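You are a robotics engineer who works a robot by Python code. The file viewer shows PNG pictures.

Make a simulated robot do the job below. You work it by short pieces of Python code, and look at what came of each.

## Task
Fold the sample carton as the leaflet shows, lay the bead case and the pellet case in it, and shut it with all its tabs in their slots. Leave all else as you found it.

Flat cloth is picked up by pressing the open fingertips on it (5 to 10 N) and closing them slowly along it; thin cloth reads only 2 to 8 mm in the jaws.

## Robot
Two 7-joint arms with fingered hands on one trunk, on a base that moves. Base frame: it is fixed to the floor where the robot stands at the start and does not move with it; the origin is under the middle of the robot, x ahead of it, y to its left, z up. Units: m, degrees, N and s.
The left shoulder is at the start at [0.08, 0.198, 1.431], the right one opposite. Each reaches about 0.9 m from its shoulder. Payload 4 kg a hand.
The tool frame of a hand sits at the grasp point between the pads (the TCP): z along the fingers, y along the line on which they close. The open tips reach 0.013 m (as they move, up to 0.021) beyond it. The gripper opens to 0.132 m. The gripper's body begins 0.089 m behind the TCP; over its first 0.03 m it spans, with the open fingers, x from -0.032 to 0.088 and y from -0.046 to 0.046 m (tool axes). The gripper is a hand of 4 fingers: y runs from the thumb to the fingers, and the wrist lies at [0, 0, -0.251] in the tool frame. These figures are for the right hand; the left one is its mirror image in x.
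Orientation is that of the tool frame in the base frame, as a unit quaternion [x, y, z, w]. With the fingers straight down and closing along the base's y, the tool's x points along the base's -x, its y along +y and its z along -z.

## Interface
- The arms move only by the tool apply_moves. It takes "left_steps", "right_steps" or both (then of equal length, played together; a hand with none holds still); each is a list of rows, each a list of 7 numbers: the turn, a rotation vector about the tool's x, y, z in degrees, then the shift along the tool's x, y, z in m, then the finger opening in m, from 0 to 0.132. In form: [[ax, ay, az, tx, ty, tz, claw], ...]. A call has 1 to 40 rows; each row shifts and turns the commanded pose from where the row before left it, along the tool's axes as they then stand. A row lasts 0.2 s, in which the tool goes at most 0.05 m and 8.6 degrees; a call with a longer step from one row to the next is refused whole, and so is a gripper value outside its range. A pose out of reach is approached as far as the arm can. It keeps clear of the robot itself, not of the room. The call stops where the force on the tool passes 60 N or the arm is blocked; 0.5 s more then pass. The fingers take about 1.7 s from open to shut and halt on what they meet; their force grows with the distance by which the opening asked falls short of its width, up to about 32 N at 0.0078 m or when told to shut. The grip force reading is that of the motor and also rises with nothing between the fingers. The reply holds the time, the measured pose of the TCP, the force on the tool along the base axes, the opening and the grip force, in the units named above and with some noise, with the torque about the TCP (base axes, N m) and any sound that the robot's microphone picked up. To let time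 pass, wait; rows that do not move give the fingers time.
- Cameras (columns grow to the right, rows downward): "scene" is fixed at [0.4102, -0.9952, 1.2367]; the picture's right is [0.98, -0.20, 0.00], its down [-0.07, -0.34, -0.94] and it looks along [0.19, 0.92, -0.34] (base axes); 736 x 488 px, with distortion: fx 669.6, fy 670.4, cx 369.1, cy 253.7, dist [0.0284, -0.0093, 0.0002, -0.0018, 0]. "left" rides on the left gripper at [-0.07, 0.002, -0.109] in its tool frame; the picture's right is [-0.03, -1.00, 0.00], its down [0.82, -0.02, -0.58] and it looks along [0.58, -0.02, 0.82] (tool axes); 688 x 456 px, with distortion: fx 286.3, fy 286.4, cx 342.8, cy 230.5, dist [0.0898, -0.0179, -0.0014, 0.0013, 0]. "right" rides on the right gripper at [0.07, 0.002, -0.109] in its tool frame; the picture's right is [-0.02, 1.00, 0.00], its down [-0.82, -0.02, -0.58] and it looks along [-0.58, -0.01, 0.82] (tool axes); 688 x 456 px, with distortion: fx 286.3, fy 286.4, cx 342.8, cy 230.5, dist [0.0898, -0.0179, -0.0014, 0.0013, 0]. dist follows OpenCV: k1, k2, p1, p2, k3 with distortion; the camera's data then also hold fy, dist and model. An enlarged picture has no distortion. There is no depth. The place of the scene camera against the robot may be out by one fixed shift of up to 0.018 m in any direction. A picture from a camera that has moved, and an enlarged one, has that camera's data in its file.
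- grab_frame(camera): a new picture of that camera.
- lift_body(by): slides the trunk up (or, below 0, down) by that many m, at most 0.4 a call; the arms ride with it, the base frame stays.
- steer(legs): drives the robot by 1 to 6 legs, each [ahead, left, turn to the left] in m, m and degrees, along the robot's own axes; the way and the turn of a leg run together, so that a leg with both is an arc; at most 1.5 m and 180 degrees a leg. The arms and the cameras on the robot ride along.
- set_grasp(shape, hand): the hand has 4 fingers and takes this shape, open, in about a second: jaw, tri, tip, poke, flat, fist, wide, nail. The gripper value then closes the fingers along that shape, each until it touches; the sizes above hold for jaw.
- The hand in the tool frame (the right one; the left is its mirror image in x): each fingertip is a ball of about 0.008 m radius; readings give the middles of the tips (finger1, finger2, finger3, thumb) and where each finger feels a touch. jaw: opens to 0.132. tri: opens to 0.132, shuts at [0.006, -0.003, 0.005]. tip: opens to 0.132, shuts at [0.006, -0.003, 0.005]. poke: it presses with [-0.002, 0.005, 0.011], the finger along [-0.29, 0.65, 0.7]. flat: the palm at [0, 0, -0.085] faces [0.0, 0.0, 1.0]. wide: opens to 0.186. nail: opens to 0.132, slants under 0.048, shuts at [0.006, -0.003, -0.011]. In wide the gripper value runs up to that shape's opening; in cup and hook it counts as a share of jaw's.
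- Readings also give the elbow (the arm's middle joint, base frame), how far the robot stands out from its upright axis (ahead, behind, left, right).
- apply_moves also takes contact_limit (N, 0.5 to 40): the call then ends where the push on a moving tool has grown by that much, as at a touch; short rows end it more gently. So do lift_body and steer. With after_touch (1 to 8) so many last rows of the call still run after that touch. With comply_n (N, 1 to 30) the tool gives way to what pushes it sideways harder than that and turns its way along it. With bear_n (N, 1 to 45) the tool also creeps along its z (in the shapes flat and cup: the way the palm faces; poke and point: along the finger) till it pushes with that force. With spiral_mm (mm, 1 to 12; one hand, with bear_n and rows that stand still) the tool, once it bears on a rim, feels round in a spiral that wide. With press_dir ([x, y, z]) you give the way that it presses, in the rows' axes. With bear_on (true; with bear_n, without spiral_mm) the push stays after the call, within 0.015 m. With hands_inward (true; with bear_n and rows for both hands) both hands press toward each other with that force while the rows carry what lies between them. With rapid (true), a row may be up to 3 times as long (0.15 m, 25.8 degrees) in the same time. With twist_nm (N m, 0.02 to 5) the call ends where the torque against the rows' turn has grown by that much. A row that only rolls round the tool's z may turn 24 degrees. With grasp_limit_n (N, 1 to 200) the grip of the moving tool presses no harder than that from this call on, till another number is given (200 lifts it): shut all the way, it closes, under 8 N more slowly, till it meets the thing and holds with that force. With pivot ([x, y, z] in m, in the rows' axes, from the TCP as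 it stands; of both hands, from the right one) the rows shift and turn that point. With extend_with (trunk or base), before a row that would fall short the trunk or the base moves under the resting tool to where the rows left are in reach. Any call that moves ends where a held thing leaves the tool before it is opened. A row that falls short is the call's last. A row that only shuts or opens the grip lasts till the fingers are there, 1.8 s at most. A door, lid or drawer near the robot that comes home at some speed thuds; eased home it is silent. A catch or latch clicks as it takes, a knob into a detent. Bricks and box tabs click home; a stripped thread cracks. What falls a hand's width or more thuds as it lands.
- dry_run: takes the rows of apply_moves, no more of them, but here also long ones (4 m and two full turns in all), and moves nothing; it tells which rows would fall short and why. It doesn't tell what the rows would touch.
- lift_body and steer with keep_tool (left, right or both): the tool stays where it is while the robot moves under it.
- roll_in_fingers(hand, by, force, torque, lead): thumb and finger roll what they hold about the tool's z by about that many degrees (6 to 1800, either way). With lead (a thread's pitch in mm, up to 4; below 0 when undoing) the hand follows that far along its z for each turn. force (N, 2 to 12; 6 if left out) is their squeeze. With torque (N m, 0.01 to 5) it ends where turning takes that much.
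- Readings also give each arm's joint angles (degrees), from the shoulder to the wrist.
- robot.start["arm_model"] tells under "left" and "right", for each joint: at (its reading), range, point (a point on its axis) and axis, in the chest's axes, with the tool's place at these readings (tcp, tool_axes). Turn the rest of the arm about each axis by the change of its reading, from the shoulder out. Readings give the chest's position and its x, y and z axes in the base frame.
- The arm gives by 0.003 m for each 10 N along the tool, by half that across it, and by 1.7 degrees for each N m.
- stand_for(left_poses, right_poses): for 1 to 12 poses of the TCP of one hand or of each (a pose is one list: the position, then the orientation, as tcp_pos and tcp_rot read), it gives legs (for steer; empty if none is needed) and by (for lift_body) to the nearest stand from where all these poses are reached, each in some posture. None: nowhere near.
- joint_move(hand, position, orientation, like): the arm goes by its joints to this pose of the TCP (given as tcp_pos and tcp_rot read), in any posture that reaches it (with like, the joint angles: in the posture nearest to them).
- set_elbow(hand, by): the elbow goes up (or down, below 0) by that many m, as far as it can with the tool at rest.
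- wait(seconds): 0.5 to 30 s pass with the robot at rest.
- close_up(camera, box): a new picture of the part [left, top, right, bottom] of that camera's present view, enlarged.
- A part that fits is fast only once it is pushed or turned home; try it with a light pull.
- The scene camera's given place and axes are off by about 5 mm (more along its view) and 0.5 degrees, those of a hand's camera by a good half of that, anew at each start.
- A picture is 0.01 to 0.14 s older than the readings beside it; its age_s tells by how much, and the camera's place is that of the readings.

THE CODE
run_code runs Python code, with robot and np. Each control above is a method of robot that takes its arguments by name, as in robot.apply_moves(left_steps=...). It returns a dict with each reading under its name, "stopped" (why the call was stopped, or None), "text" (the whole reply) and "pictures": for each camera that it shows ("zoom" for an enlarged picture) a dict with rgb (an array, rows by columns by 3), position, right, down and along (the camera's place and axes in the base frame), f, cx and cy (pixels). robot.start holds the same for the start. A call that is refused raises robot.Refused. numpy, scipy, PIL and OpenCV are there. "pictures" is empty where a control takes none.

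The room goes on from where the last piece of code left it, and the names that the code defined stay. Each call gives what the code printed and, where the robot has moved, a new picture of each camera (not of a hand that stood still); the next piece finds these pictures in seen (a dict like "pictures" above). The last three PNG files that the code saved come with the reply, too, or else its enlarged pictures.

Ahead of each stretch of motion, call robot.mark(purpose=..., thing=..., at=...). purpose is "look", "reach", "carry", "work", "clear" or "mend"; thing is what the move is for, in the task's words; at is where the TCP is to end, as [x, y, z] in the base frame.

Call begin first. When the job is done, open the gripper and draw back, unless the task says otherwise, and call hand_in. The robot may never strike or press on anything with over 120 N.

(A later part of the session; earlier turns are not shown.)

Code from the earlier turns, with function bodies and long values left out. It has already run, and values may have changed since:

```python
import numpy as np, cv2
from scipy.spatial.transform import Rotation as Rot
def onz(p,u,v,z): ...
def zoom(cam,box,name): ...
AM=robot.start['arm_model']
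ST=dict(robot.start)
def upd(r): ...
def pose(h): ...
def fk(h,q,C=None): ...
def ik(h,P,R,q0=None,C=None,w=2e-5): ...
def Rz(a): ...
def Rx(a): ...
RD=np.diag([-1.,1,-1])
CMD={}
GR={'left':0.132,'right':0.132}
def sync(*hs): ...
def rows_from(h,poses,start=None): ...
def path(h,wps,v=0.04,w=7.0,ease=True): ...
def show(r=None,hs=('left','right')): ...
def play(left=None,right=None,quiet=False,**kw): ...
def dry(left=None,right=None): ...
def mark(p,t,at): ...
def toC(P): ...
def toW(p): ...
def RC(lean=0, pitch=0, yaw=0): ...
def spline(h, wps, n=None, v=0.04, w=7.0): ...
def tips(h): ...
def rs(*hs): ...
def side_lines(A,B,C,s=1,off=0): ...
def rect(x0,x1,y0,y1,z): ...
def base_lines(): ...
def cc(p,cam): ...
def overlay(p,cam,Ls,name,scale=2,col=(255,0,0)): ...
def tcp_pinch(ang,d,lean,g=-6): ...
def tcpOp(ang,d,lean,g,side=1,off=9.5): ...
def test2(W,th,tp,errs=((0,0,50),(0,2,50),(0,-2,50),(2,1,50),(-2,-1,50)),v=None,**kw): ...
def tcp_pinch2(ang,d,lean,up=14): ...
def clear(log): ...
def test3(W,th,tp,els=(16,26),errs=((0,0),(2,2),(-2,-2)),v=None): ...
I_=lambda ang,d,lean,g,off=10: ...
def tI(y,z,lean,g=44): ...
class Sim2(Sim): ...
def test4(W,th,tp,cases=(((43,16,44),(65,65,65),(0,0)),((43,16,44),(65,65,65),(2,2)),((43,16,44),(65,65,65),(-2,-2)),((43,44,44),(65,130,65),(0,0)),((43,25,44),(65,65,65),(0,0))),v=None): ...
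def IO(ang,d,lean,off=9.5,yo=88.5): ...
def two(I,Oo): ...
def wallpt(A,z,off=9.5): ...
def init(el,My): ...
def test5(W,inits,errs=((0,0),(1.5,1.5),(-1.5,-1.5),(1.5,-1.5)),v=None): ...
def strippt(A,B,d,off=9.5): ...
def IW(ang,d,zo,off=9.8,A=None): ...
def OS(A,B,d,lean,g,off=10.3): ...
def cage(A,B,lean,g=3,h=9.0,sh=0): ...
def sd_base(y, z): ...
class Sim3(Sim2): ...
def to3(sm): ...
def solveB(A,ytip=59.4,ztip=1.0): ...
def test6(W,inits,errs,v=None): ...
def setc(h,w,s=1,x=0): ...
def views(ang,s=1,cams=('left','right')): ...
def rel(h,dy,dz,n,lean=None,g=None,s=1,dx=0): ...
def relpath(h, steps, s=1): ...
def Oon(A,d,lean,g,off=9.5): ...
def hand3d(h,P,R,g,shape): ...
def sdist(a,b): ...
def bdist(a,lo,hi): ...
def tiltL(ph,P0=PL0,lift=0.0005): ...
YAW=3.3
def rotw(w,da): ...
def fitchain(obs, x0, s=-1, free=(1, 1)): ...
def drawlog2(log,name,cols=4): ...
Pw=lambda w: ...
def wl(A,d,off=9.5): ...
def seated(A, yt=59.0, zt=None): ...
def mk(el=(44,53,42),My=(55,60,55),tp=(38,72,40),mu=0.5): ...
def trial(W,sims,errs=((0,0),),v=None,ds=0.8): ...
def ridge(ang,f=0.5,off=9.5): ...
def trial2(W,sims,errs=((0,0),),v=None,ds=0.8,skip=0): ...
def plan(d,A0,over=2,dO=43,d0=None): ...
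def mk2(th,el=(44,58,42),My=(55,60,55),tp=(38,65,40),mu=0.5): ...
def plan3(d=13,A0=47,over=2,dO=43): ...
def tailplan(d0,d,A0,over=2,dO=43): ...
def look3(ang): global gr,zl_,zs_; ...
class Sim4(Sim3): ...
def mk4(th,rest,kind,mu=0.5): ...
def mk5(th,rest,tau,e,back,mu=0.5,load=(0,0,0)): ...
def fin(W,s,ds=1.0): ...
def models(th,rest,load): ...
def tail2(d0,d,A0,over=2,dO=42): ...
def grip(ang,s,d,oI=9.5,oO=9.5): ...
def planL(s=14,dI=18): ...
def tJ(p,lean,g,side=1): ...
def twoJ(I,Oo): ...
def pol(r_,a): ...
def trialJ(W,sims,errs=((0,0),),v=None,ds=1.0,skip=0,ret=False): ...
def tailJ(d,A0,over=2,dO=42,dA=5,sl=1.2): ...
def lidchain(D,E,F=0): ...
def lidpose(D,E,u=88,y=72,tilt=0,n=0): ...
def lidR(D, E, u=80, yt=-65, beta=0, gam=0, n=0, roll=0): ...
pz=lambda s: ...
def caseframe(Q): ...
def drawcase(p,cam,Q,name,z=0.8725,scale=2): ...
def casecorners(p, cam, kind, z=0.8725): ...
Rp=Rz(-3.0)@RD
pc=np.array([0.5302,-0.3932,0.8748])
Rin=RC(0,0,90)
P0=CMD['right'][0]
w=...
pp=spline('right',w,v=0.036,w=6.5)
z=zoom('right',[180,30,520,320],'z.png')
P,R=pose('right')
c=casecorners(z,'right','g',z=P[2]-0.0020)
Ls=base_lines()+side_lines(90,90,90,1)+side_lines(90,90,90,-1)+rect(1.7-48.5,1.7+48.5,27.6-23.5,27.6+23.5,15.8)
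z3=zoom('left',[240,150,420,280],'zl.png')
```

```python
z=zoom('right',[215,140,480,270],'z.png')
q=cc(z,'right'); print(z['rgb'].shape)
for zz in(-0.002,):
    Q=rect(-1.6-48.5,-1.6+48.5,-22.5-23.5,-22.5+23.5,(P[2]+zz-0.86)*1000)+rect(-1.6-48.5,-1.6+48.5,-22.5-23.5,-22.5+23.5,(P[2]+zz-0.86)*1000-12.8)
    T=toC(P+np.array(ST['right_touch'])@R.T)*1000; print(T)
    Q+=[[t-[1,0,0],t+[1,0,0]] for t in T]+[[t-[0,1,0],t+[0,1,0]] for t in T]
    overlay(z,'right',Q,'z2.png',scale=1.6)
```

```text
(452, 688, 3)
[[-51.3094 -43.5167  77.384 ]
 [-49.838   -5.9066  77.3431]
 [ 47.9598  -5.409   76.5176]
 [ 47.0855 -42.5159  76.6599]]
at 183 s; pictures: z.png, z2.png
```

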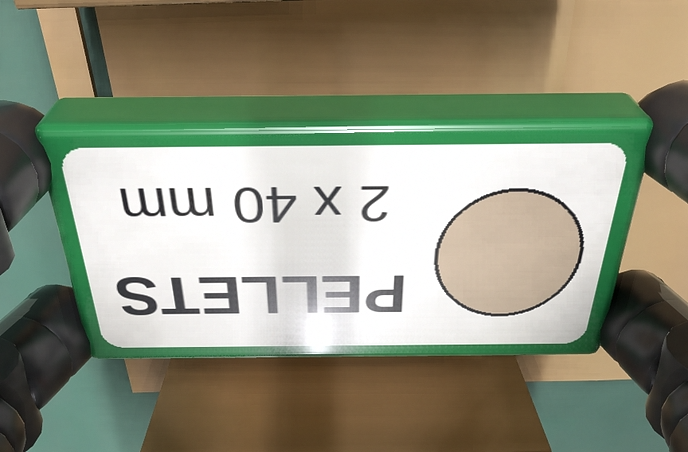

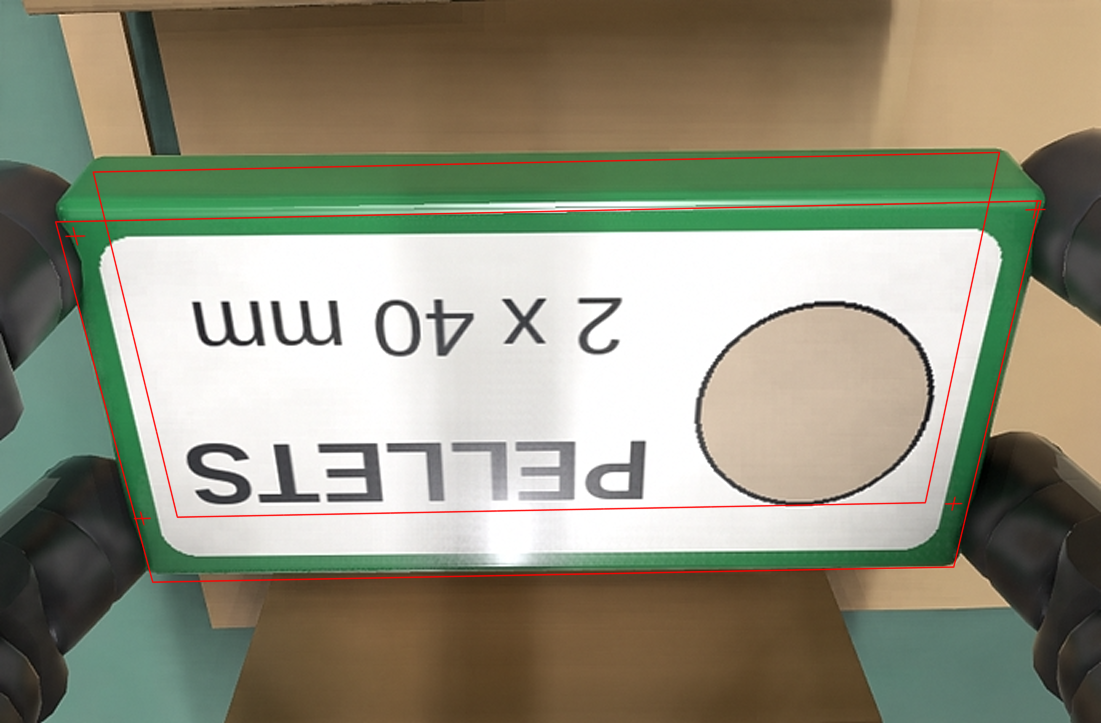

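```python
rs('right')
Rin2=RC(0,0,90.5)
mark('carry','pellet case',toW([0.002,-0.026,0.018]))
r=play(right=path('right',[(toW([0.002,-0.026,0.058]),Rin2,0.085,2),(toW([0.002,-0.026,0.027]),Rin2,0.085,3)]),quiet=True)
print(toC(pose('right')[0])*1000,ST['right_ft_force'],r['stopped'])
rs('right')
r=play(right=path('right',[(toW([0.002,-0.026,0.0165]),Rin2,0.085,4)],ease=False),contact_limit=2.5)
print(toC(pose('right')[0])*1000)
```

```text
[  0.5282 -25.055   27.9   ] [-0.1, 0.5, 0.0] None
t 186.2 stopped: stopped in row 4 (right hand): the force on the tool changed by as much as was asked; the commanded pose now lies on the row's line, as far along as the tool got
right [0.5951 0.0868 0.8777] err [ 0.3 -0.2  1.2] [0.1 0.2 0.5] F [-0.4, 0.7, 0.9] T [-0.02, -0.02, 0.01] w 0.0952 gf 11.9 q [-36.3, 8.3, 39.5, 41.0, 34.6, -107.7, -113.5]
  > right_touch: [[0.0188, 0.0511, 0.0055], [-0.0181, 0.0507, 0.0057], [-0.0179, -0.0473, 0.0057], [0.0179, -0.0475, 0.005]]
  > right joints allow a turn about the tool's z of: [290.0, -60.0]
  > stopped in row 4 (right hand): the force on the tool changed by as much as was asked; the commanded pose now lies on the row's line, as far along as the tool got
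[  2.2619 -26.2568  17.7   ]
at 186 s; pictures: scene, right
```

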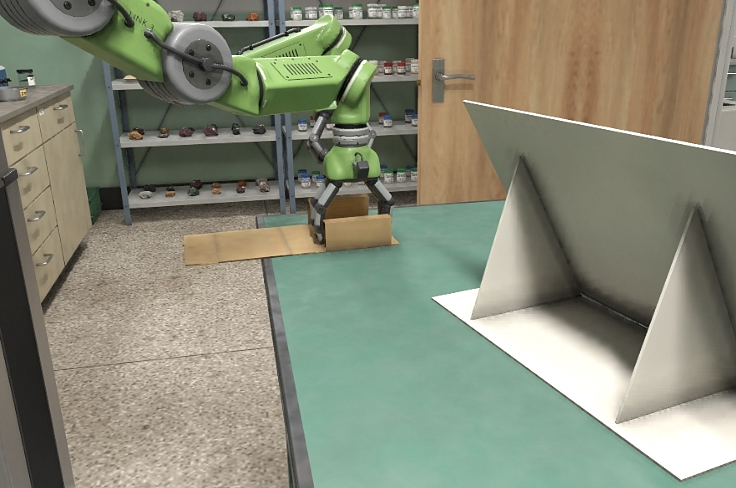

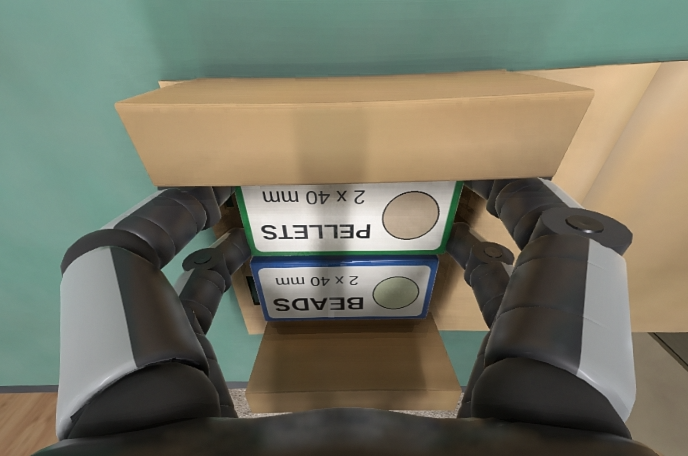

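```python
print(AM['right']['range'],AM['left']['range'])
print({k:v for k,v in ST.items() if 'chest' in k or 'stand' in k or 'trunk' in k})
for lean in(0,10,15,20,25):
    R=RC(lean,0,90)
    # lower pair of nails lands at carton (28,30,15.8)
    H=hand3d('left',toW([0,0,0]),R,0,'nail'); low=H[np.argmin(H[:,2]-H[:,3])]
    Pc=np.array([28,30-low[1],15.8-(low[2]-low[3])]); P=toW(Pc/1000)
    q,e=ik('left',P,R); H=hand3d('left',P,R,0,'nail')
    print(lean,Pc.round(1),q.round(0),round(e,4),'wall L',bdist(H,(-56,57.5,0),(56,80.5,52)),'wall R',bdist(H,(-56,-80.5,0),(56,-57.5,52)),'xmin',(H[:,0]-H[:,3]).min().round(0))
q=None
P,R=lidR(0,0,95,-65,-20,18)
P0=pose('right')[0]+[0,0,0.068]; R0=CMD['right'][1]
Ppre=P-R[:,2]*0.045
w=[(toW([-0.10,-0.11,0.13]),Rz(YAW)@Rx(30)@Rz(55)@RD,0.07),(toW([-0.205,-0.135,0.06]),Rz(YAW)@Rx(85)@Rz(10)@RD,0.04),(Ppre,R,0.028)]
sv=dict(CMD); CMD['right']=(P0,R0)
pp=spline('right',w); CMD.update(sv)
print(len(pp),toC(Ppre)*1000)
for P_,R_,g_ in pp:
    q,e=ik('right',P_,R_,q); H=hand3d('right',P_,R_,g_*1000,'jaw')
    print((toC(P_)*1000).round(0),q.round(0),round(e,4),'table',bdist(H,(-160,-900,-60),(500,165,0)),'strip',bdist(H,(-283,-79,0),(-58,79,3)),'wall',bdist(H,(-56,-80.5,0),(56,-57.5,52)))
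```

```text
[[-107.0, 107.0], [-66.0, 124.0], [-26.0, 95.0], [2.0, 147.0], [-164.0, 164.0], [-164.0, 164.0], [-172.0, 172.0]] [[-107.0, 107.0], [-66.0, 124.0], [-26.0, 95.0], [2.0, 147.0], [-164.0, 164.0], [-164.0, 164.0], [-172.0, 172.0]]
{'trunk travel left (down, up)': [-0.835, 0.005], 'stands out': [0.55, 0.275, 0.427, 0.291], 'chest position': [0.1323, 0.0021, 1.4258], 'chest axes': [[1.0, 0.0015, -0.0025], [-0.0015, 1.0, -0.0012], [0.0025, 0.0012, 1.0]]}
0 [28. 12. 14.] [ -10.    5.   17.   77.   42. -122. -124.] 0.0 wall L 17.5 wall R 41.3 xmin -29.0
10 [28.  11.8 17.2] [  -4.    3.   17.   79.   51. -121. -130.] 0.0 wall L 11.1 wall R 45.1 xmin -29.0
15 [28.  11.8 18.7] [  -1.    3.   17.   79.   56. -120. -133.] 0.0 wall L 7.2 wall R 46.8 xmin -29.0
20 [28.  12.1 20.3] [   2.    2.   17.   78.   61. -119. -136.] 0.0 wall L 3.4 wall R 48.4 xmin -29.0
25 [28.  12.4 21.9] [   5.    3.   17.   77.   65. -119. -138.] 0.0 wall L -0.4 wall R 50.2 xmin -29.0
22 [-221.9508 -109.685    17.764 ]
[ -9. -37.  94.] [ -34.   -2.   56.   45.   46. -123. -104.] 0.0 table 77.9 strip 77.2 wall 25.9
[-22. -50. 102.] [ -32.   -8.   61.   49.   50. -124. -100.] 0.0 table 83.8 strip 85.4 wall 31.8
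[-35. -62. 109.] [ -29.  -15.   65.   52.   54. -125.  -98.] 0.0 table 89.1 strip 93.6 wall 37.6
[-49. -75. 116.] [ -26.  -22.   69.   57.   58. -125.  -95.] 0.0 table 93.5 strip 101.4 wall 46.5
[-63. -87. 122.] [ -23.  -28.   72.   61.   62. -124.  -93.] 0.0 table 96.7 strip 105.7 wall 54.8
[-77. -98. 127.] [ -19.  -35.   73.   65.   65. -123.  -92.] 0.0 table 98.4 strip 107.9 wall 60.6
[ -91. -106.  129.] [ -15.  -40.   74.   70.   68. -120.  -91.] 0.0 table 98.4 strip 110.8 wall 65.9
[-104. -111.  130.] [ -12.  -45.   74.   72.   72. -118.  -91.] 0.0 table 95.7 strip 110.9 wall 68.1
[-117. -116.  128.] [  -7.  -47.   74.   71.   78. -120.  -90.] 0.0 table 90.1 strip 107.1 wall 67.8
[-129. -120.  124.] [  -2.  -48.   74.   69.   85. -121.  -90.] 0.0 table 83.1 strip 101.8 wall 70.0
[-142. -124.  118.] [   2.  -49.   74.   66.   91. -123.  -91.] 0.0 table 75.1 strip 95.5 wall 74.9
[-154. -127.  111.] [   6.  -50.   73.   62.   97. -125.  -91.] 0.0 table 66.5 strip 88.5 wall 81.6
[-166. -130.  102.] [  10.  -49.   71.   58.  102. -127.  -90.] 0.0 table 57.4 strip 81.1 wall 89.5
[-176. -132.   93.] [  14.  -48.   69.   53.  107. -130.  -90.] 0.0 table 47.4 strip 73.6 wall 98.4
[-186. -134.   83.] [  17.  -46.   67.   48.  112. -133.  -89.] 0.0 table 41.6 strip 66.4 wall 107.8
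[-194. -135.   74.] [  20.  -43.   64.   42.  117. -135.  -88.] 0.0 table 31.9 strip 59.5 wall 116.9
[-202. -135.   65.] [  23.  -40.   61.   36.  121. -138.  -88.] 0.0 table 19.5 strip 53.2 wall 124.8
[-208. -134.   56.] [  25.  -41.   59.   36.  120. -136.  -88.] 0.0 table 18.5 strip 48.2 wall 131.6
[-212. -130.   47.] [  26.  -46.   59.   42.  114. -128.  -92.] 0.0 table 25.0 strip 42.0 wall 136.4
[-216. -124.   37.] [  27.  -51.   59.   47.  109. -120.  -95.] 0.0 table 29.2 strip 34.4 wall 139.7
[-220. -116.   27.] [  25.  -56.   58.   52.  105. -111.  -99.] 0.0 table 32.3 strip 27.4 wall 140.5
[-222. -110.   18.] [  22.  -59.   57.   55.  102. -101. -102.] 0.0 table 35.3 strip 21.2 wall 141.0
at 186 s; pictures: none, as the robot has not moved
```

```python
rs('right')
P0=CMD['right'][0].copy(); R0=CMD['right'][1]
up=P0+np.array([0,0,0.066])
mark('clear','pellet case',up)
r=play(right=path('right',[(P0,R0,0.107,2),(up,R0,0.107,3)]),grasp_limit_n=200)
z=zoom('right',[180,30,520,320],'z.png')
print(casecorners(z,'right','g',z=0.8758), casecorners(z,'right','b',z=0.8758))
for k in 'gb':
    c=casecorners(z,'right',k,z=0.8758); print(k,toC(np.r_[c[0],0.8758])*1000)
overlay(z,'right',base_lines()+side_lines(90,90,90,1)+side_lines(90,90,90,-1),'z2.png',scale=1.5)
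```

```text
t 188.3 stopped: None
right [0.5943 0.087  0.9435] err [-0.8  0.2 -0.2] [ 0.2  0.  -0. ] F [0.2, 0.4, 0.4] T [-0.01, 0.0, -0.01] w 0.1072 gf 0.1 q [-36.2, 3.7, 51.0, 43.1, 41.6, -120.9, -106.5]
  > right joints allow a turn about the tool's z of: [290.0, -70.0]
(array([0.5917, 0.0886]), 39.6, 91.0, -86.1) (array([0.5912, 0.1392]), 40.9, 90.7, -86.2)
g [ -1.0662 -24.292   15.8   ]
b [ 1.3635 26.2444 15.8   ]
at 188 s; pictures: scene, right, z.png, z2.png
```

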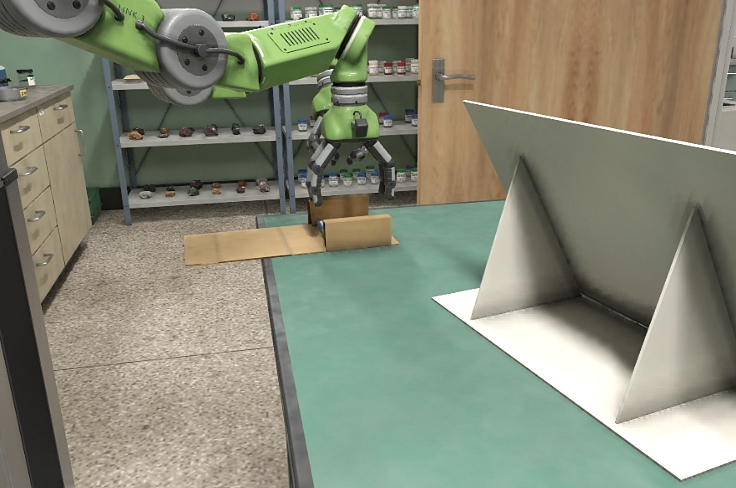

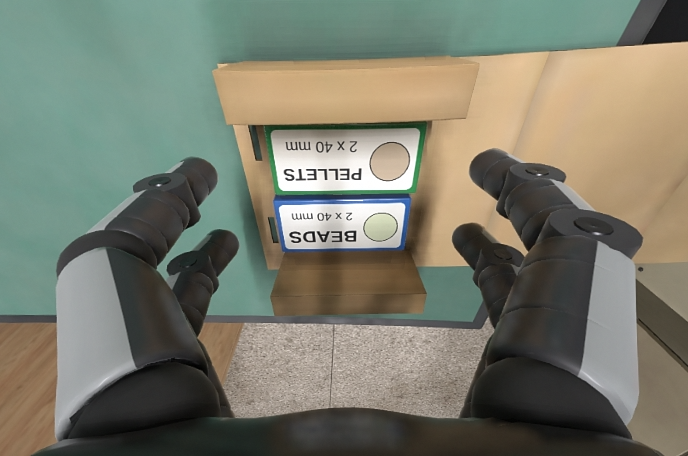

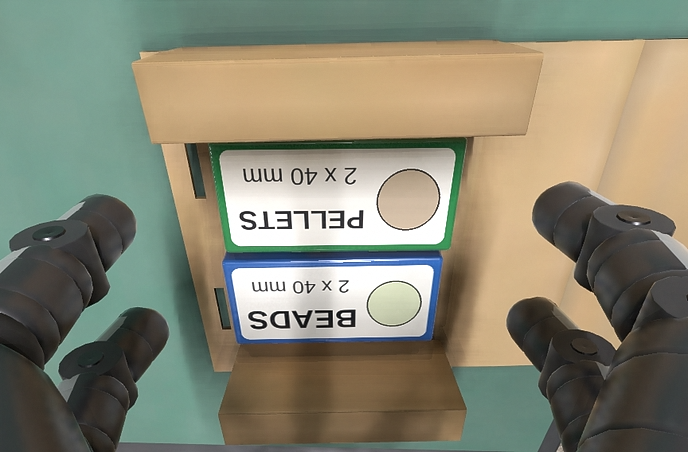

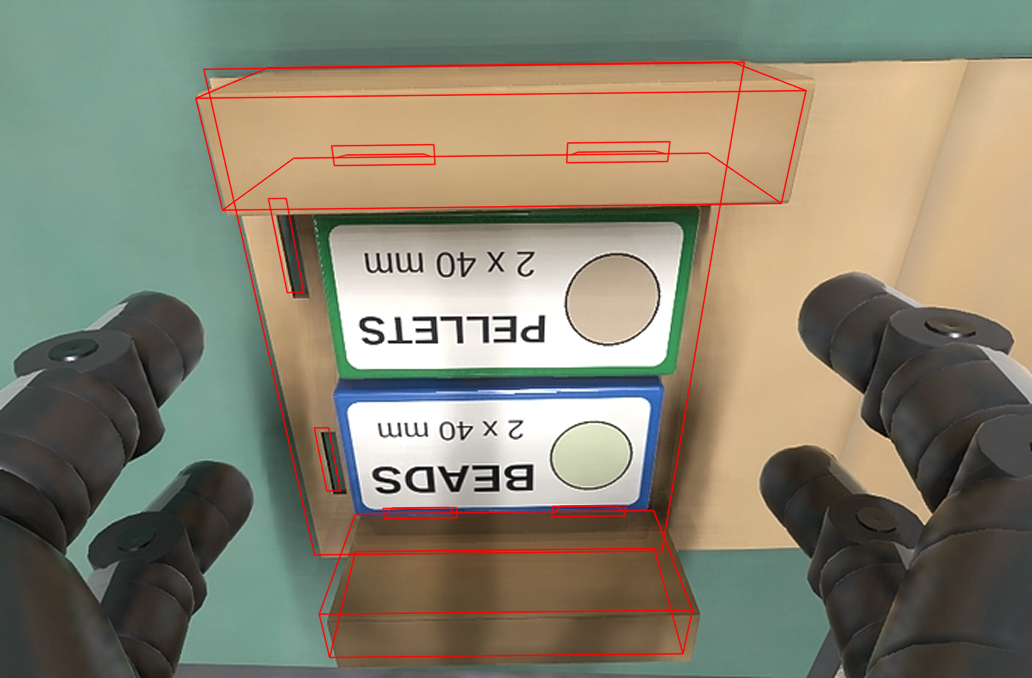

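```python
q=cc(z,'right')
# slot corners read in the overlay picture (scale 1.5)
for nm,(u,v),ex in [('R slot inner-front',(293,297),(61.7,-23)),('R slot inner-rear',(309,297),(57,-23)),('L slot near-front',(322,433),(61.7,23)),('L slot near-rear',(335,432),(57,23)),('L far-front',(333,494),(61.7,49)),('L far rear',(346,493),(57,49)),('lip L corner',(320,557),(71,79)),('lip R',(210,78),(71,-79))]:
    print(nm,(toC(onz(q,(u+.5)/1.5-.5,(v+.5)/1.5-.5,0.863))*1000)[:2].round(1),ex)
```

```text
R slot inner-front [ 60.2 -21.5] (61.7, -23)
R slot inner-rear [ 55.6 -21.5] (57, -23)
L slot near-front [59.4 25.2] (61.7, 23)
L slot near-rear [55.1 24.9] (57, 23)
L far-front [59.6 50.6] (61.7, 49)
L far rear [55.  50.2] (57, 49)
lip L corner [69.  80.4] (71, 79)
lip R [ 69.9 -77. ] (71, -79)
at 188 s; pictures: none, as the robot has not moved
```

```python
O=toW([-0.0015,0.0013,0]); print(O)
r=upd(robot.wait(seconds=0.5)) if False else None
rs('right','left')
print(toC(CMD['left'][0])*1000)
P,R=lidR(0,0,95,-65,-20,18); Ppre=P-R[:,2]*0.042
w=[(toW([-0.11,-0.11,0.13]),Rz(YAW)@Rx(30)@Rz(55)@RD,0.07),(toW([-0.215,-0.135,0.062]),Rz(YAW)@Rx(85)@Rz(8)@RD,0.042),(Ppre,R,0.030)]
pr=spline('right',w)
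RL=RC(10,0,90); PLp=np.array([0.029,0.0105,0.0172])
wl=[(toW([0.028,0.05,0.098]),RC(17,0,90),0.008),(toW(PLp+[0,0.002,0.045]),RL,0.0),(toW(PLp+[0,0,0.007]),RL,0.0)]
pl=spline('left',wl,n=14)
pl=[(CMD['left'][0],CMD['left'][1],GR['left'])]*(len(pr)-len(pl))+pl
m=[]
for a,b in zip(pl,pr):
    A=hand3d('left',a[0],a[1],a[2]*1000,'nail'); B=hand3d('right',b[0],b[1],b[2]*1000,'jaw')
    m.append((sdist(A,B)[0],bdist(A,(-56,57.5,0),(56,80.5,52)),bdist(B,(-160,-900,-60),(500,165,0)),bdist(B,(-283,-79,0),(-58,79,3))))
print(np.array(m).T)
d=dry(left=pl,right=pr)
```

```text
[0.5898 0.1141 0.86  ]
[ 25.3458 131.3643 100.7   ]
[[127.6 144.3 160.1 172.6 185.7 198.3 209.4 218.7 220.1 220.1 219.6 219.3
  219.2 219.2 219.1 217.  213.9 210.8 207.7 204.1 200.  196.2]
 [ 68.8  68.8  68.8  68.8  68.8  68.8  68.8  68.8  63.5  59.3  54.   47.5
   43.5  42.6  41.9  36.4  30.1  25.2  20.8  17.3  15.5  14.4]
 [ 76.2  82.2  87.6  92.3  95.9  97.9  98.2  95.6  90.3  83.8  76.3  68.3
   61.2  54.8  48.1  36.4  27.7  26.9  31.5  33.2  33.7  34.4]
 [ 76.   84.5  93.  101.1 104.1 107.1 110.9 110.8 107.1 102.1  96.2  89.4
   82.3  75.   67.8  60.9  54.5  49.3  42.5  33.8  26.   19.5]]
right hand would fall short: row 21, 22 (row 21: the arm would meet the robot's body; short by 0.01 m and 4.0 degrees; the last pose is in reach with the trunk moved by -0.6 m; with extend_with the robot looks for a place from which the rows are in reach)
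left fingertips at the last pose, as now bent (base frame): [[0.6, 0.145, 0.892], [0.602, 0.109, 0.898], [0.638, 0.111, 0.898], [0.636, 0.147, 0.892]]
right fingertips at the last pose, as now bent (base frame): [[0.358, 0.026, 0.931], [0.393, 0.018, 0.935], [0.395, -0.025, 0.819], [0.36, -0.016, 0.814]]
at 188 s; pictures: scene
```

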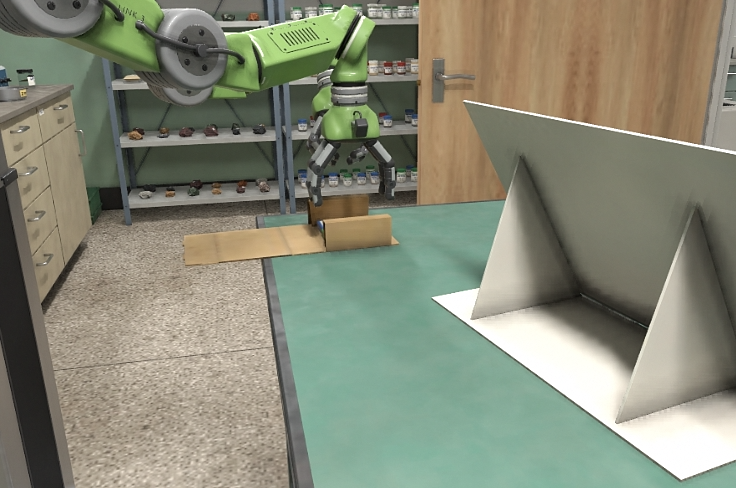

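```python
def tryfork(b0,g0,u0=95,verbose=False):
    P,R=lidR(0,0,u0,-65,b0,g0); Ppre=P-R[:,2]*0.042
    w=[(toW([-0.11,-0.11,0.13]),Rz(YAW)@Rx(30)@Rz(55)@RD,0.07),(toW([-0.205,-0.13,0.055]),Rz(YAW)@Rx(72-b0*0.65)@Rz(12)@RD,0.042),(Ppre,R,0.030)]
    pr=spline('right',w)
    sq=[(P,R,0.014)]
    for D,E,u,b,g in [(15,8,u0-2,b0*0.8+3,g0*0.8),(30,16,u0-5,b0*0.55+6,g0*0.5),(45,20,86,b0*0.3+9,g0*0.2),(65,12,82,b0*0.1+13,-3),(86,8,80,15,-8),(89,30,80,15,-8),(89,50,80,15,-8),(89,66,80,15,-8),(89,70,80,45,-8),(90,90,80,45,-8)]:
        sq.append((*lidR(D,E,u,-65,b,g),0.014))
    r=robot.dry_run(right_steps=rows_from('right',pr+sq))
    cl=min(bdist(hand3d('right',a[0],a[1],a[2]*1000,'jaw'),(-160,-900,-60),(500,165,0)) for a in pr+sq)
    print(b0,g0,len(pr),'table',cl,r['text'].split('\n')[0][:300])
    return pr,sq
for b0,g0 in[(-20,10),(-20,4),(-10,10),(-10,4),(0,10),(0,3),(10,8),(10,0),(15,0)]:
    tryfork(b0,g0)
```

```text
-20 10 21 table 12.8 right hand would fall short: row 21, 22 (row 21: the arm would meet the robot's body; short by 0.004 m and 2.0 degrees; another posture of the arm reaches the last pose; with extend_with the robot looks for a place from which the rows are in reach)
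-20 4 21 table 13.0 every row is in reach
-10 10 19 table 16.9 every row is in reach
-10 4 19 table 14.4 every row is in reach
0 10 20 table 17.1 every row is in reach
0 3 20 table 4.9 every row is in reach
10 8 21 table 15.8 every row is in reach
10 0 21 table -10.2 every row is in reach
15 0 22 table -11.7 right hand would fall short: row 22, 23 (row 22: the arm is stretched; short by 0.008 m and 4.0 degrees; another posture of the arm reaches the last pose; with extend_with the robot looks for a place from which the rows are in reach)
at 188 s; pictures: scene
```

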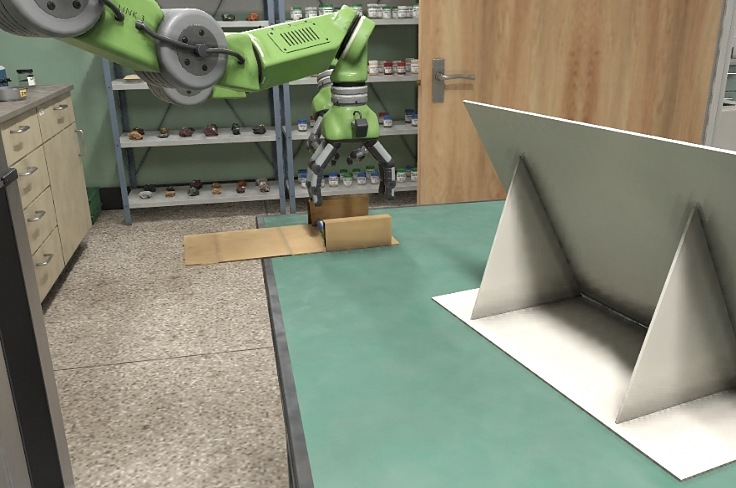

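```python
b0,g0=-12,11
pr,sq=tryfork(b0,g0)
P,R=lidR(0,0,95,-65,b0,g0); Ppre=P-R[:,2]*0.040
w=[(toW([-0.115,-0.11,0.13]),Rz(YAW)@Rx(30)@Rz(55)@RD,0.07),(toW([-0.214,-0.128,0.058]),Rz(YAW)@Rx(72)@Rz(8)@RD,0.042),(Ppre,R,0.030)]
pr=spline('right',w)
pl=spline('left',wl,n=14); pl=[(CMD['left'][0],CMD['left'][1],GR['left'])]*(len(pr)-len(pl))+pl
print([bdist(hand3d('right',a[0],a[1],a[2]*1000,'jaw'),(-160,-900,-60),(500,165,0)) for a in pr+sq])
d=dry(left=pl,right=pr)
if 'every row is in reach' in d['text']:
    mark('reach','sample carton',P)
    r=play(left=pl,right=pr)
    print(tips('left'),tips('right'))
```

```text
-12 11 20 table 15.5 every row is in reach
[77.0, 83.4, 89.1, 93.7, 96.9, 98.4, 97.9, 94.4, 88.4, 80.6, 71.6, 65.1, 60.2, 49.6, 39.1, 31.8, 27.2, 27.8, 28.5, 20.8, 28.3, 49.5, 60.7, 49.6, 48.2, 70.1, 58.0, 41.0, 57.0, 34.1]
every row is in reach
left fingertips at the last pose, as now bent (base frame): [[0.6, 0.145, 0.892], [0.602, 0.109, 0.898], [0.638, 0.111, 0.898], [0.636, 0.147, 0.892]]
right fingertips at the last pose, as now bent (base frame): [[0.363, 0.015, 0.929], [0.399, 0.011, 0.931], [0.4, -0.015, 0.81], [0.365, -0.01, 0.808]]
t 192.2 stopped: stopped in row 14 (right hand): the arm was blocked (arm near the robot's body); the commanded pose is now the measured one
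left [0.6161 0.162  0.9584] err [-2.  35.8 74.2] [-6.6 -0.7  0.1] F [0.5, 1.1, 0.4] T [-0.01, 0.01, 0.01] w 0.0 gf 2.6 q [4.8, -1.9, 29.7, 83.5, 74.1, -143.2, -118.8]
right [ 0.4126 -0.0196  0.9635] err [ 31.3 -13.3  92.8] [-25.1 -22.   26. ] F [0.4, 0.7, -0.1] T [0.02, -0.01, 0.01] w 0.0469 gf 3.0 q [5.2, -56.8, 69.4, 73.2, 93.5, -121.7, -85.8]
  > left joints allow a turn about the tool's z of: [60.0, -320.0]
  > right joints allow a turn about the tool's z of: [260.0, -100.0]
  > stops so far: 1
  > stopped in row 14 (right hand): the arm was blocked (arm near the robot's body); the commanded pose is now the measured one
[[ 21.9991  66.5585 101.9197]
 [ 22.2946  32.3252 113.7977]
 [ 35.3909  32.233  114.5321]
 [ 35.3877  66.7424 103.9301]] [[-214.5919 -111.3067  114.134 ]
 [-184.2444  -98.9323  129.0029]
 [-153.9725 -128.3244   86.3245]
 [-185.8369 -140.6867   72.651 ]]
at 192 s; pictures: scene, right, left
```

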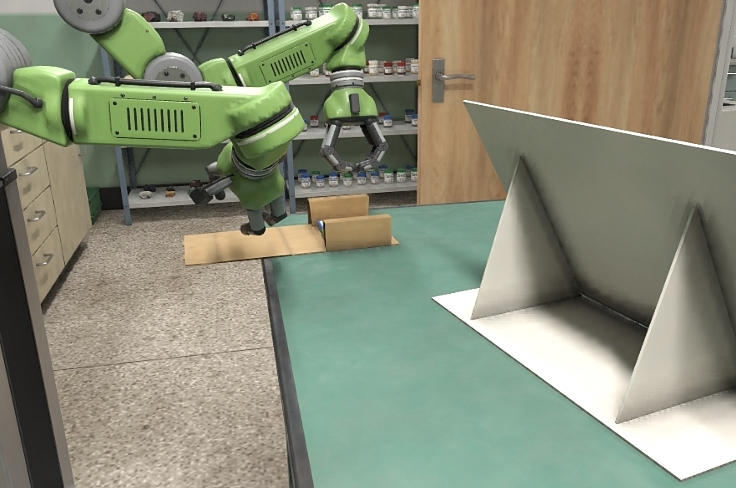

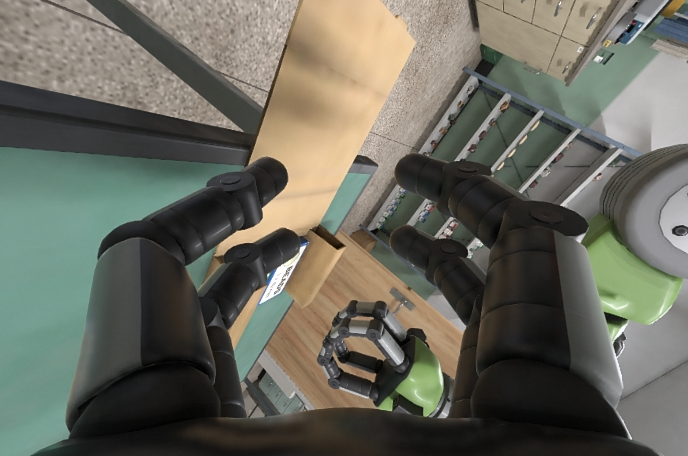

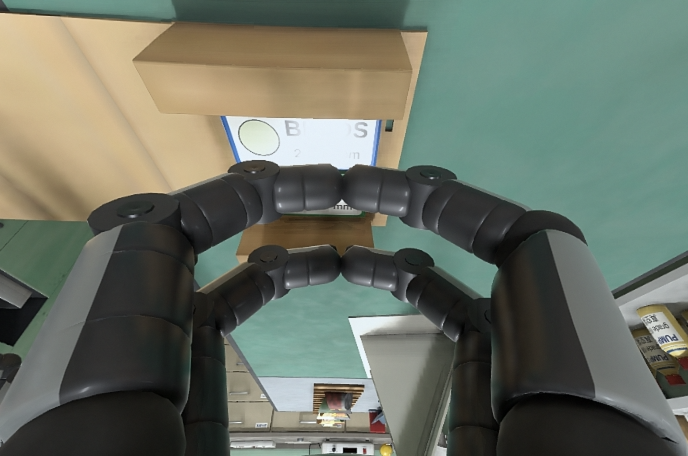

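```python
print(ST['right_elbow'],ST['left_elbow'],ST['chest position'],ST['trunk travel left (down, up)'])
print(fk('right',ST['right_joint angles'])[2].round(3))
P,R=lidR(0,0,95,-65,b0,g0); Ppre=P-R[:,2]*0.040
q=None
for a in [(Ppre,R)]+sq:
    q,e=ik('right',a[0],a[1],q); pts=fk('right',q)[2]; print(q.round(0),round(e,4),'elbow',pts[3].round(3),'wrist',pts[5].round(3))
pr=spline('right',[(Ppre+[0,0,0.03],Rot.from_rotvec(Rot.from_matrix(R@CMD['right'][1].T).as_rotvec()*0.75).as_matrix()@CMD['right'][1],0.036),(Ppre,R,0.030)])
d=dry(right=pr+sq)
```

```text
[0.1381, -0.1932, 1.1743] [0.3146, 0.2081, 1.1255] [0.1312, 0.001, 1.4226] [-0.832, 0.008]
[[ 0.209 -0.197  1.523]
 [ 0.209 -0.197  1.423]
 [ 0.069 -0.185  1.331]
 [ 0.141 -0.191  1.175]
 [ 0.235 -0.199  1.132]
 [ 0.441 -0.218  1.117]
 [ 0.433 -0.163  1.075]]
[  21.  -44.   47.   49.  110. -114.  -94.] 0.0 elbow [ 0.142 -0.171  1.137] wrist [ 0.347 -0.25   0.922]
[   6.  -43.   45.   49.  112.  -97. -101.] 0.0 elbow [ 0.138 -0.19   1.133] wrist [ 0.353 -0.211  0.914]
[   6.  -46.   56.   48.  114. -106.  -67.] 0.0 elbow [ 0.151 -0.191  1.148] wrist [ 0.388 -0.215  0.954]
[   5.  -44.   63.   42.  121. -112.  -37.] 0.0 elbow [ 0.18  -0.195  1.155] wrist [ 0.426 -0.216  0.972]
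[   4.  -40.   65.   36.  126. -112.  -18.] 0.0 elbow [ 0.203 -0.197  1.157] wrist [ 0.45  -0.215  0.976]
[   3.  -36.   63.   31.  132. -108.  -10.] 0.0 elbow [ 0.219 -0.198  1.154] wrist [ 0.461 -0.209  0.965]
[   1.  -31.   62.   26.  133. -102.    2.] 0.0 elbow [ 0.243 -0.198  1.155] wrist [ 0.483 -0.203  0.963]
[  1. -28.  68.  20. 125. -94.  26.] 0.0 elbow [ 0.266 -0.198  1.168] wrist [ 0.512 -0.201  0.985]
[  1. -22.  68.  14. 118. -91.  45.] 0.0 elbow [ 0.293 -0.198  1.177] wrist [ 0.539 -0.2    0.993]
[  0. -15.  66.   7. 114. -91.  59.] 0.0 elbow [ 0.319 -0.198  1.183] wrist [ 0.561 -0.198  0.993]
[-11. -43.  93.  24.  71. -60.  81.] 0.0 elbow [ 0.245 -0.19   1.219] wrist [ 0.521 -0.135  1.098]
[-10. -21.  84.   8.  70. -76. 102.] 0.0 elbow [ 0.315 -0.179  1.223] wrist [ 0.59  -0.131  1.094]
every row is in reach
right fingertips at the last pose, as now bent (base frame): [[0.634, 0.03, 0.897], [0.598, 0.03, 0.893], [0.595, 0.072, 0.935], [0.631, 0.072, 0.939]]
at 192 s; pictures: scene
```

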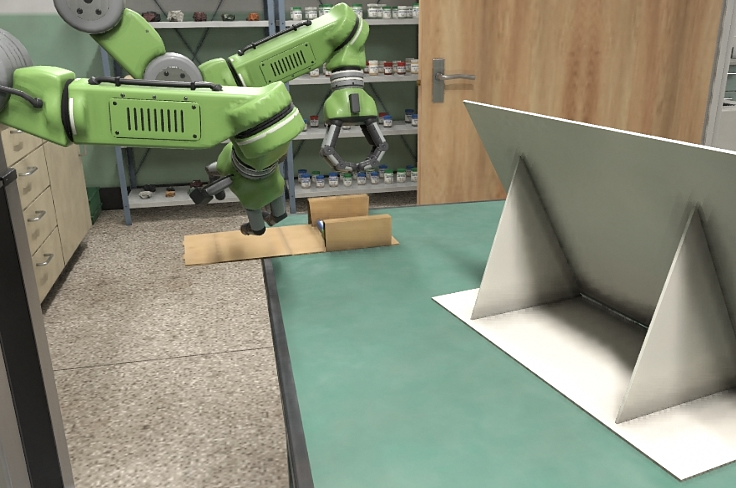

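```python
Rm=Rot.from_rotvec(Rot.from_matrix(R@CMD['right'][1].T).as_rotvec()*0.6).as_matrix()@CMD['right'][1]
pr=spline('right',[(Ppre+[0.002,-0.008,0.04],Rm,0.038),(Ppre,R,0.030)],n=11)
GR['left']=0.0
pl=spline('left',[(toW(PLp+[0,0.004,0.05]),RC(11,0,90),0.0),(toW(PLp+[0,0,0.007]),RL,0.0)],n=11)
print([bdist(hand3d('right',a[0],a[1],a[2]*1000,'jaw'),(-160,-900,-60),(500,165,0)) for a in pr])
print([bdist(hand3d('right',a[0],a[1],a[2]*1000,'jaw'),(-283,-79,0),(-58,79,3)) for a in pr])
print([bdist(hand3d('left',a[0],a[1],0,'nail'),(-56,57.5,0),(56,80.5,52)) for a in pl])
mark('reach','sample carton',P)
r=play(left=pl,right=pr)
print(tips('left'),tips('right'),ST['right_elbow'])
```

```text
[68.5, 63.6, 56.1, 46.6, 38.1, 31.0, 26.1, 24.8, 26.6, 27.8, 28.5]
[79.0, 71.9, 64.1, 55.9, 47.7, 40.1, 33.6, 28.6, 24.9, 22.1, 21.2]
[39.6, 35.9, 32.7, 29.5, 26.4, 22.7, 19.6, 17.4, 15.5, 15.1, 14.4]
t 194.0 stopped: stopped in row 2 (right hand): the arm was blocked (arm near the robot's body); the commanded pose is now the measured one
left [0.6155 0.1547 0.9554] err [-2.6 28.5 71.2] [-5.7 -0.8  0.2] F [0.0, 0.1, -0.6] T [0.0, 0.03, -0.02] w 0.0 gf 31.3 q [3.5, -1.9, 28.8, 83.3, 70.7, -140.1, -120.6]
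right [ 0.4071 -0.0201  0.9589] err [ 25.8 -13.8  88.2] [-23.5 -20.4  24.2] F [1.1, -0.7, -0.1] T [-0.03, -0.01, 0.01] w 0.0346 gf 0.0 q [6.7, -56.8, 68.1, 71.4, 94.0, -120.4, -87.8]
  > left joints allow a turn about the tool's z of: [50.0, -320.0]
  > right joints allow a turn about the tool's z of: [30.0, -100.0]
  > stops so far: 2
  > stopped in row 2 (right hand): the arm was blocked (arm near the robot's body); the commanded pose is now the measured one
[[ 23.9176  59.5502 102.1715]
 [ 22.6688  24.7283 111.3325]
 [ 32.966   24.9408 111.6694]
 [ 31.9214  59.3457 101.7756]] [[-217.2669 -113.1958  109.048 ]
 [-185.3589 -100.9831  120.7631]
 [-163.3343 -126.4234   83.4987]
 [-195.0727 -137.1945   71.1977]] [0.1378, -0.1882, 1.178]
at 194 s; pictures: scene, right, left
```

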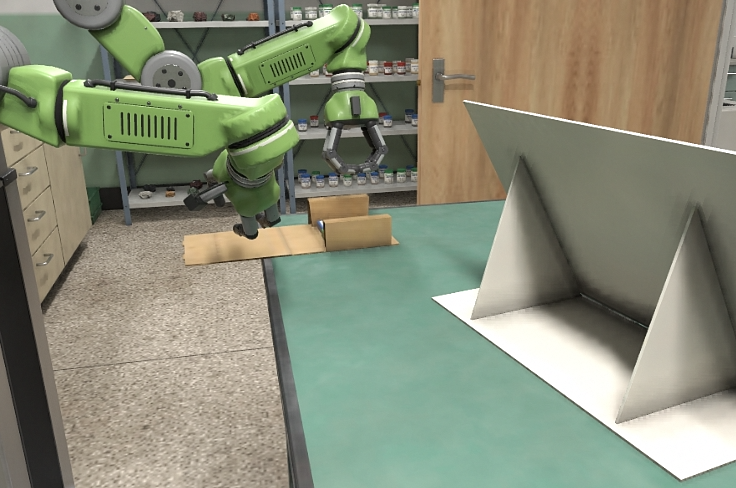

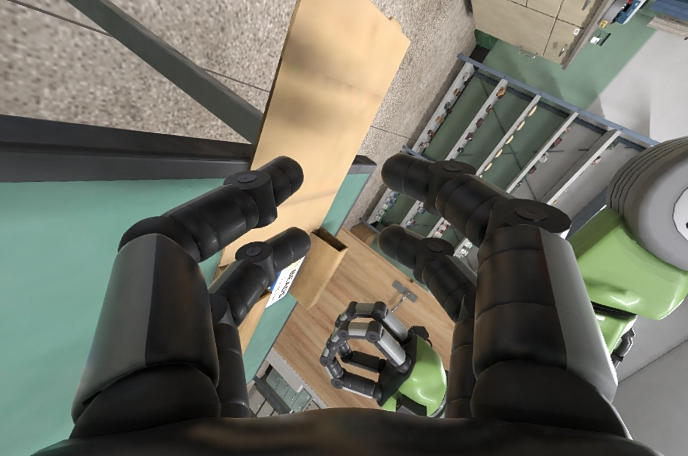

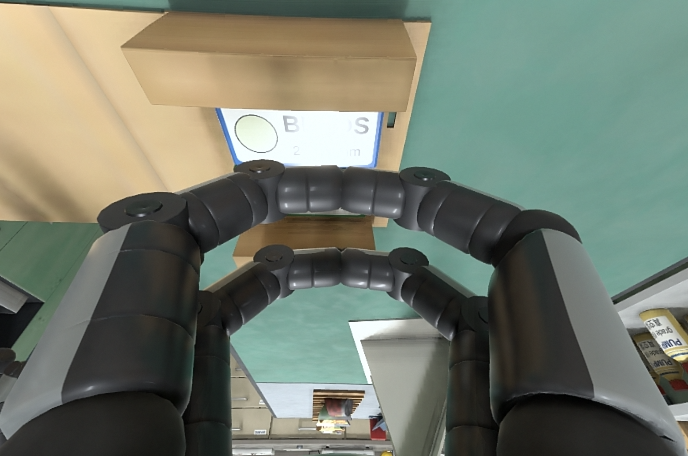

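```python
mark('mend','sample carton',pose('right')[0])
r=upd(robot.steer(legs=[[-0.03,-0.06,0]],keep_tool='both'))
show(r); sync()
print(ST['chest position'],ST['chest axes'],ST['right_elbow'])
```

```text
t 196.2 stopped: None
left [0.6175 0.1537 0.9552] err [ 2.  -1.  -0.2] [ 0.1  0.1 -0.1] F [0.2, -0.6, 0.7] T [-0.02, 0.0, -0.01] w 0.0 gf 31.7 q [11.1, 6.1, 25.9, 76.0, 70.6, -140.2, -128.4]
right [ 0.4078 -0.0193  0.959 ] err [0.7 0.8 0.1] [0. 0. 0.] F [-0.6, -0.3, -0.3] T [0.03, -0.01, 0.0] w 0.0346 gf 0.2 q [-7.6, -48.7, 65.1, 68.6, 88.3, -105.7, -85.3]
  > stops so far: 2
[0.1026, -0.0588, 1.4289] [[1.0, 0.0001, -0.0019], [-0.0001, 1.0, -0.0008], [0.0019, 0.0008, 1.0]] [0.1339, -0.2628, 1.1682]
at 196 s; pictures: scene
```

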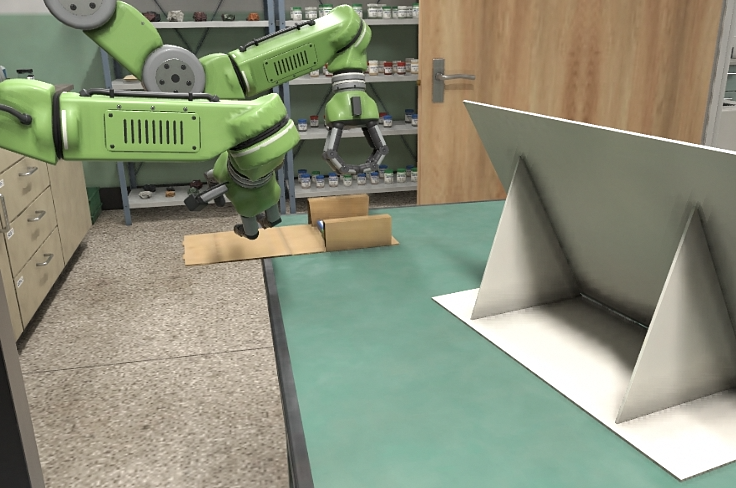

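```python
Ls=base_lines()+side_lines(90,90,90,1)+side_lines(90,90,90,-1)+rect(-283,-58.5,-79,79,3)+[[(-111.5,-79,3),(-111.5,79,3)],[(-228.5,-79,3),(-228.5,79,3)]]
zl=zoom('left',[60,5,460,270],'zl.png'); overlay(zl,'left',Ls,'zl.png',scale=1.5)
zr=zoom('right',[150,0,560,300],'zr.png'); overlay(zr,'right',Ls,'zr.png',scale=1.5)
b0,g0=-12,13
P,R=lidR(0,0,95,-65,b0,g0); Ppre=P-R[:,2]*0.040
Rm=Rot.from_rotvec(Rot.from_matrix(R@CMD['right'][1].T).as_rotvec()*0.6).as_matrix()@CMD['right'][1]
GR['right']=0.0346
pr=spline('right',[(Ppre+[0.002,-0.008,0.04],Rm,0.032),(Ppre,R,0.030)],n=10)
seq2=[(0,0,95,b0,g0),(15,8,93,-9,11),(30,16,90,-5,8),(45,20,86,1,3),(65,12,82,8,-3),(86,8,80,15,-8),(89,30,80,15,-8),(89,50,80,15,-8),(89,66,80,15,-8),(89,70,80,45,-8),(90,90,80,45,-8)]
sq=[(*lidR(D,E,u,-65,b,g),0.014) for D,E,u,b,g in seq2]
d=dry(right=pr+sq)
q=None
for a in pr[::3]+sq:
    q,e=ik('right',a[0],a[1],q); pts=fk('right',q)[2]; print(q.round(0),round(e,4),'J3',pts[2].round(3),'wrist',pts[5].round(3),bdist(hand3d('right',a[0],a[1],a[2]*1000,'jaw'),(-160,-900,-60),(500,165,0)))
```

```text
every row is in reach
right fingertips at the last pose, as now bent (base frame): [[0.633, 0.032, 0.898], [0.598, 0.034, 0.895], [0.595, 0.069, 0.93], [0.631, 0.067, 0.934]]
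[  -7.  -49.   64.   68.   89. -104.  -86.] 0.0 J3 [ 0.054 -0.272  1.319] wrist [ 0.427 -0.228  1.092] 65.6
[ -4. -50.  58.  65.  96. -97. -91.] 0.0 J3 [ 0.052 -0.265  1.32 ] wrist [ 0.394 -0.243  1.038] 43.9
[ -2. -46.  50.  58. 104. -91. -97.] 0.0 J3 [ 0.059 -0.261  1.312] wrist [ 0.362 -0.251  0.975] 27.9
[  -3.  -40.   42.   50.  113.  -86. -103.] 0.0 J3 [ 0.072 -0.263  1.3  ] wrist [ 0.337 -0.249  0.922] 30.0
[ -16.  -36.   40.   48.  117.  -73. -109.] 0.0 J3 [ 0.086 -0.284  1.293] wrist [ 0.344 -0.21   0.914] 21.0
[-13. -41.  53.  49. 110. -83. -71.] 0.0 J3 [ 0.072 -0.281  1.303] wrist [ 0.383 -0.212  0.967] 29.3
[-10. -38.  60.  43. 113. -94. -40.] 0.0 J3 [ 0.079 -0.275  1.296] wrist [ 0.433 -0.213  0.994] 53.0
[ -8. -29.  59.  34. 122. -99. -21.] 0.0 J3 [ 0.099 -0.269  1.283] wrist [ 0.466 -0.215  0.987] 72.2
[ -9. -23.  55.  28. 130. -98. -14.] 0.0 J3 [ 0.115 -0.267  1.274] wrist [ 0.477 -0.211  0.968] 53.4
[-10. -20.  54.  25. 134. -89.  -5.] 0.0 J3 [ 0.123 -0.267  1.271] wrist [ 0.483 -0.203  0.963] 48.2
[-10. -17.  59.  18. 126. -83.  20.] 0.0 J3 [ 0.132 -0.265  1.268] wrist [ 0.512 -0.201  0.985] 70.1
[ -9. -10.  60.  10. 119. -81.  39.] 0.0 J3 [ 0.15  -0.262  1.264] wrist [ 0.539 -0.2    0.993] 58.0
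[ -9.  -2.  55.   4. 115. -81.  54.] 0.0 J3 [ 0.173 -0.258  1.261] wrist [ 0.561 -0.198  0.993] 41.0
[-20. -27.  92.   4.  70. -49.  78.] 0.0 J3 [ 0.108 -0.283  1.28 ] wrist [ 0.521 -0.135  1.098] 57.0
[-17.  -6.  72.   4.  68. -69. 104.] 0.0 J3 [ 0.165 -0.262  1.262] wrist [ 0.59  -0.131  1.094] 34.1
at 196 s; pictures: scene, zl.png, zr.png
```

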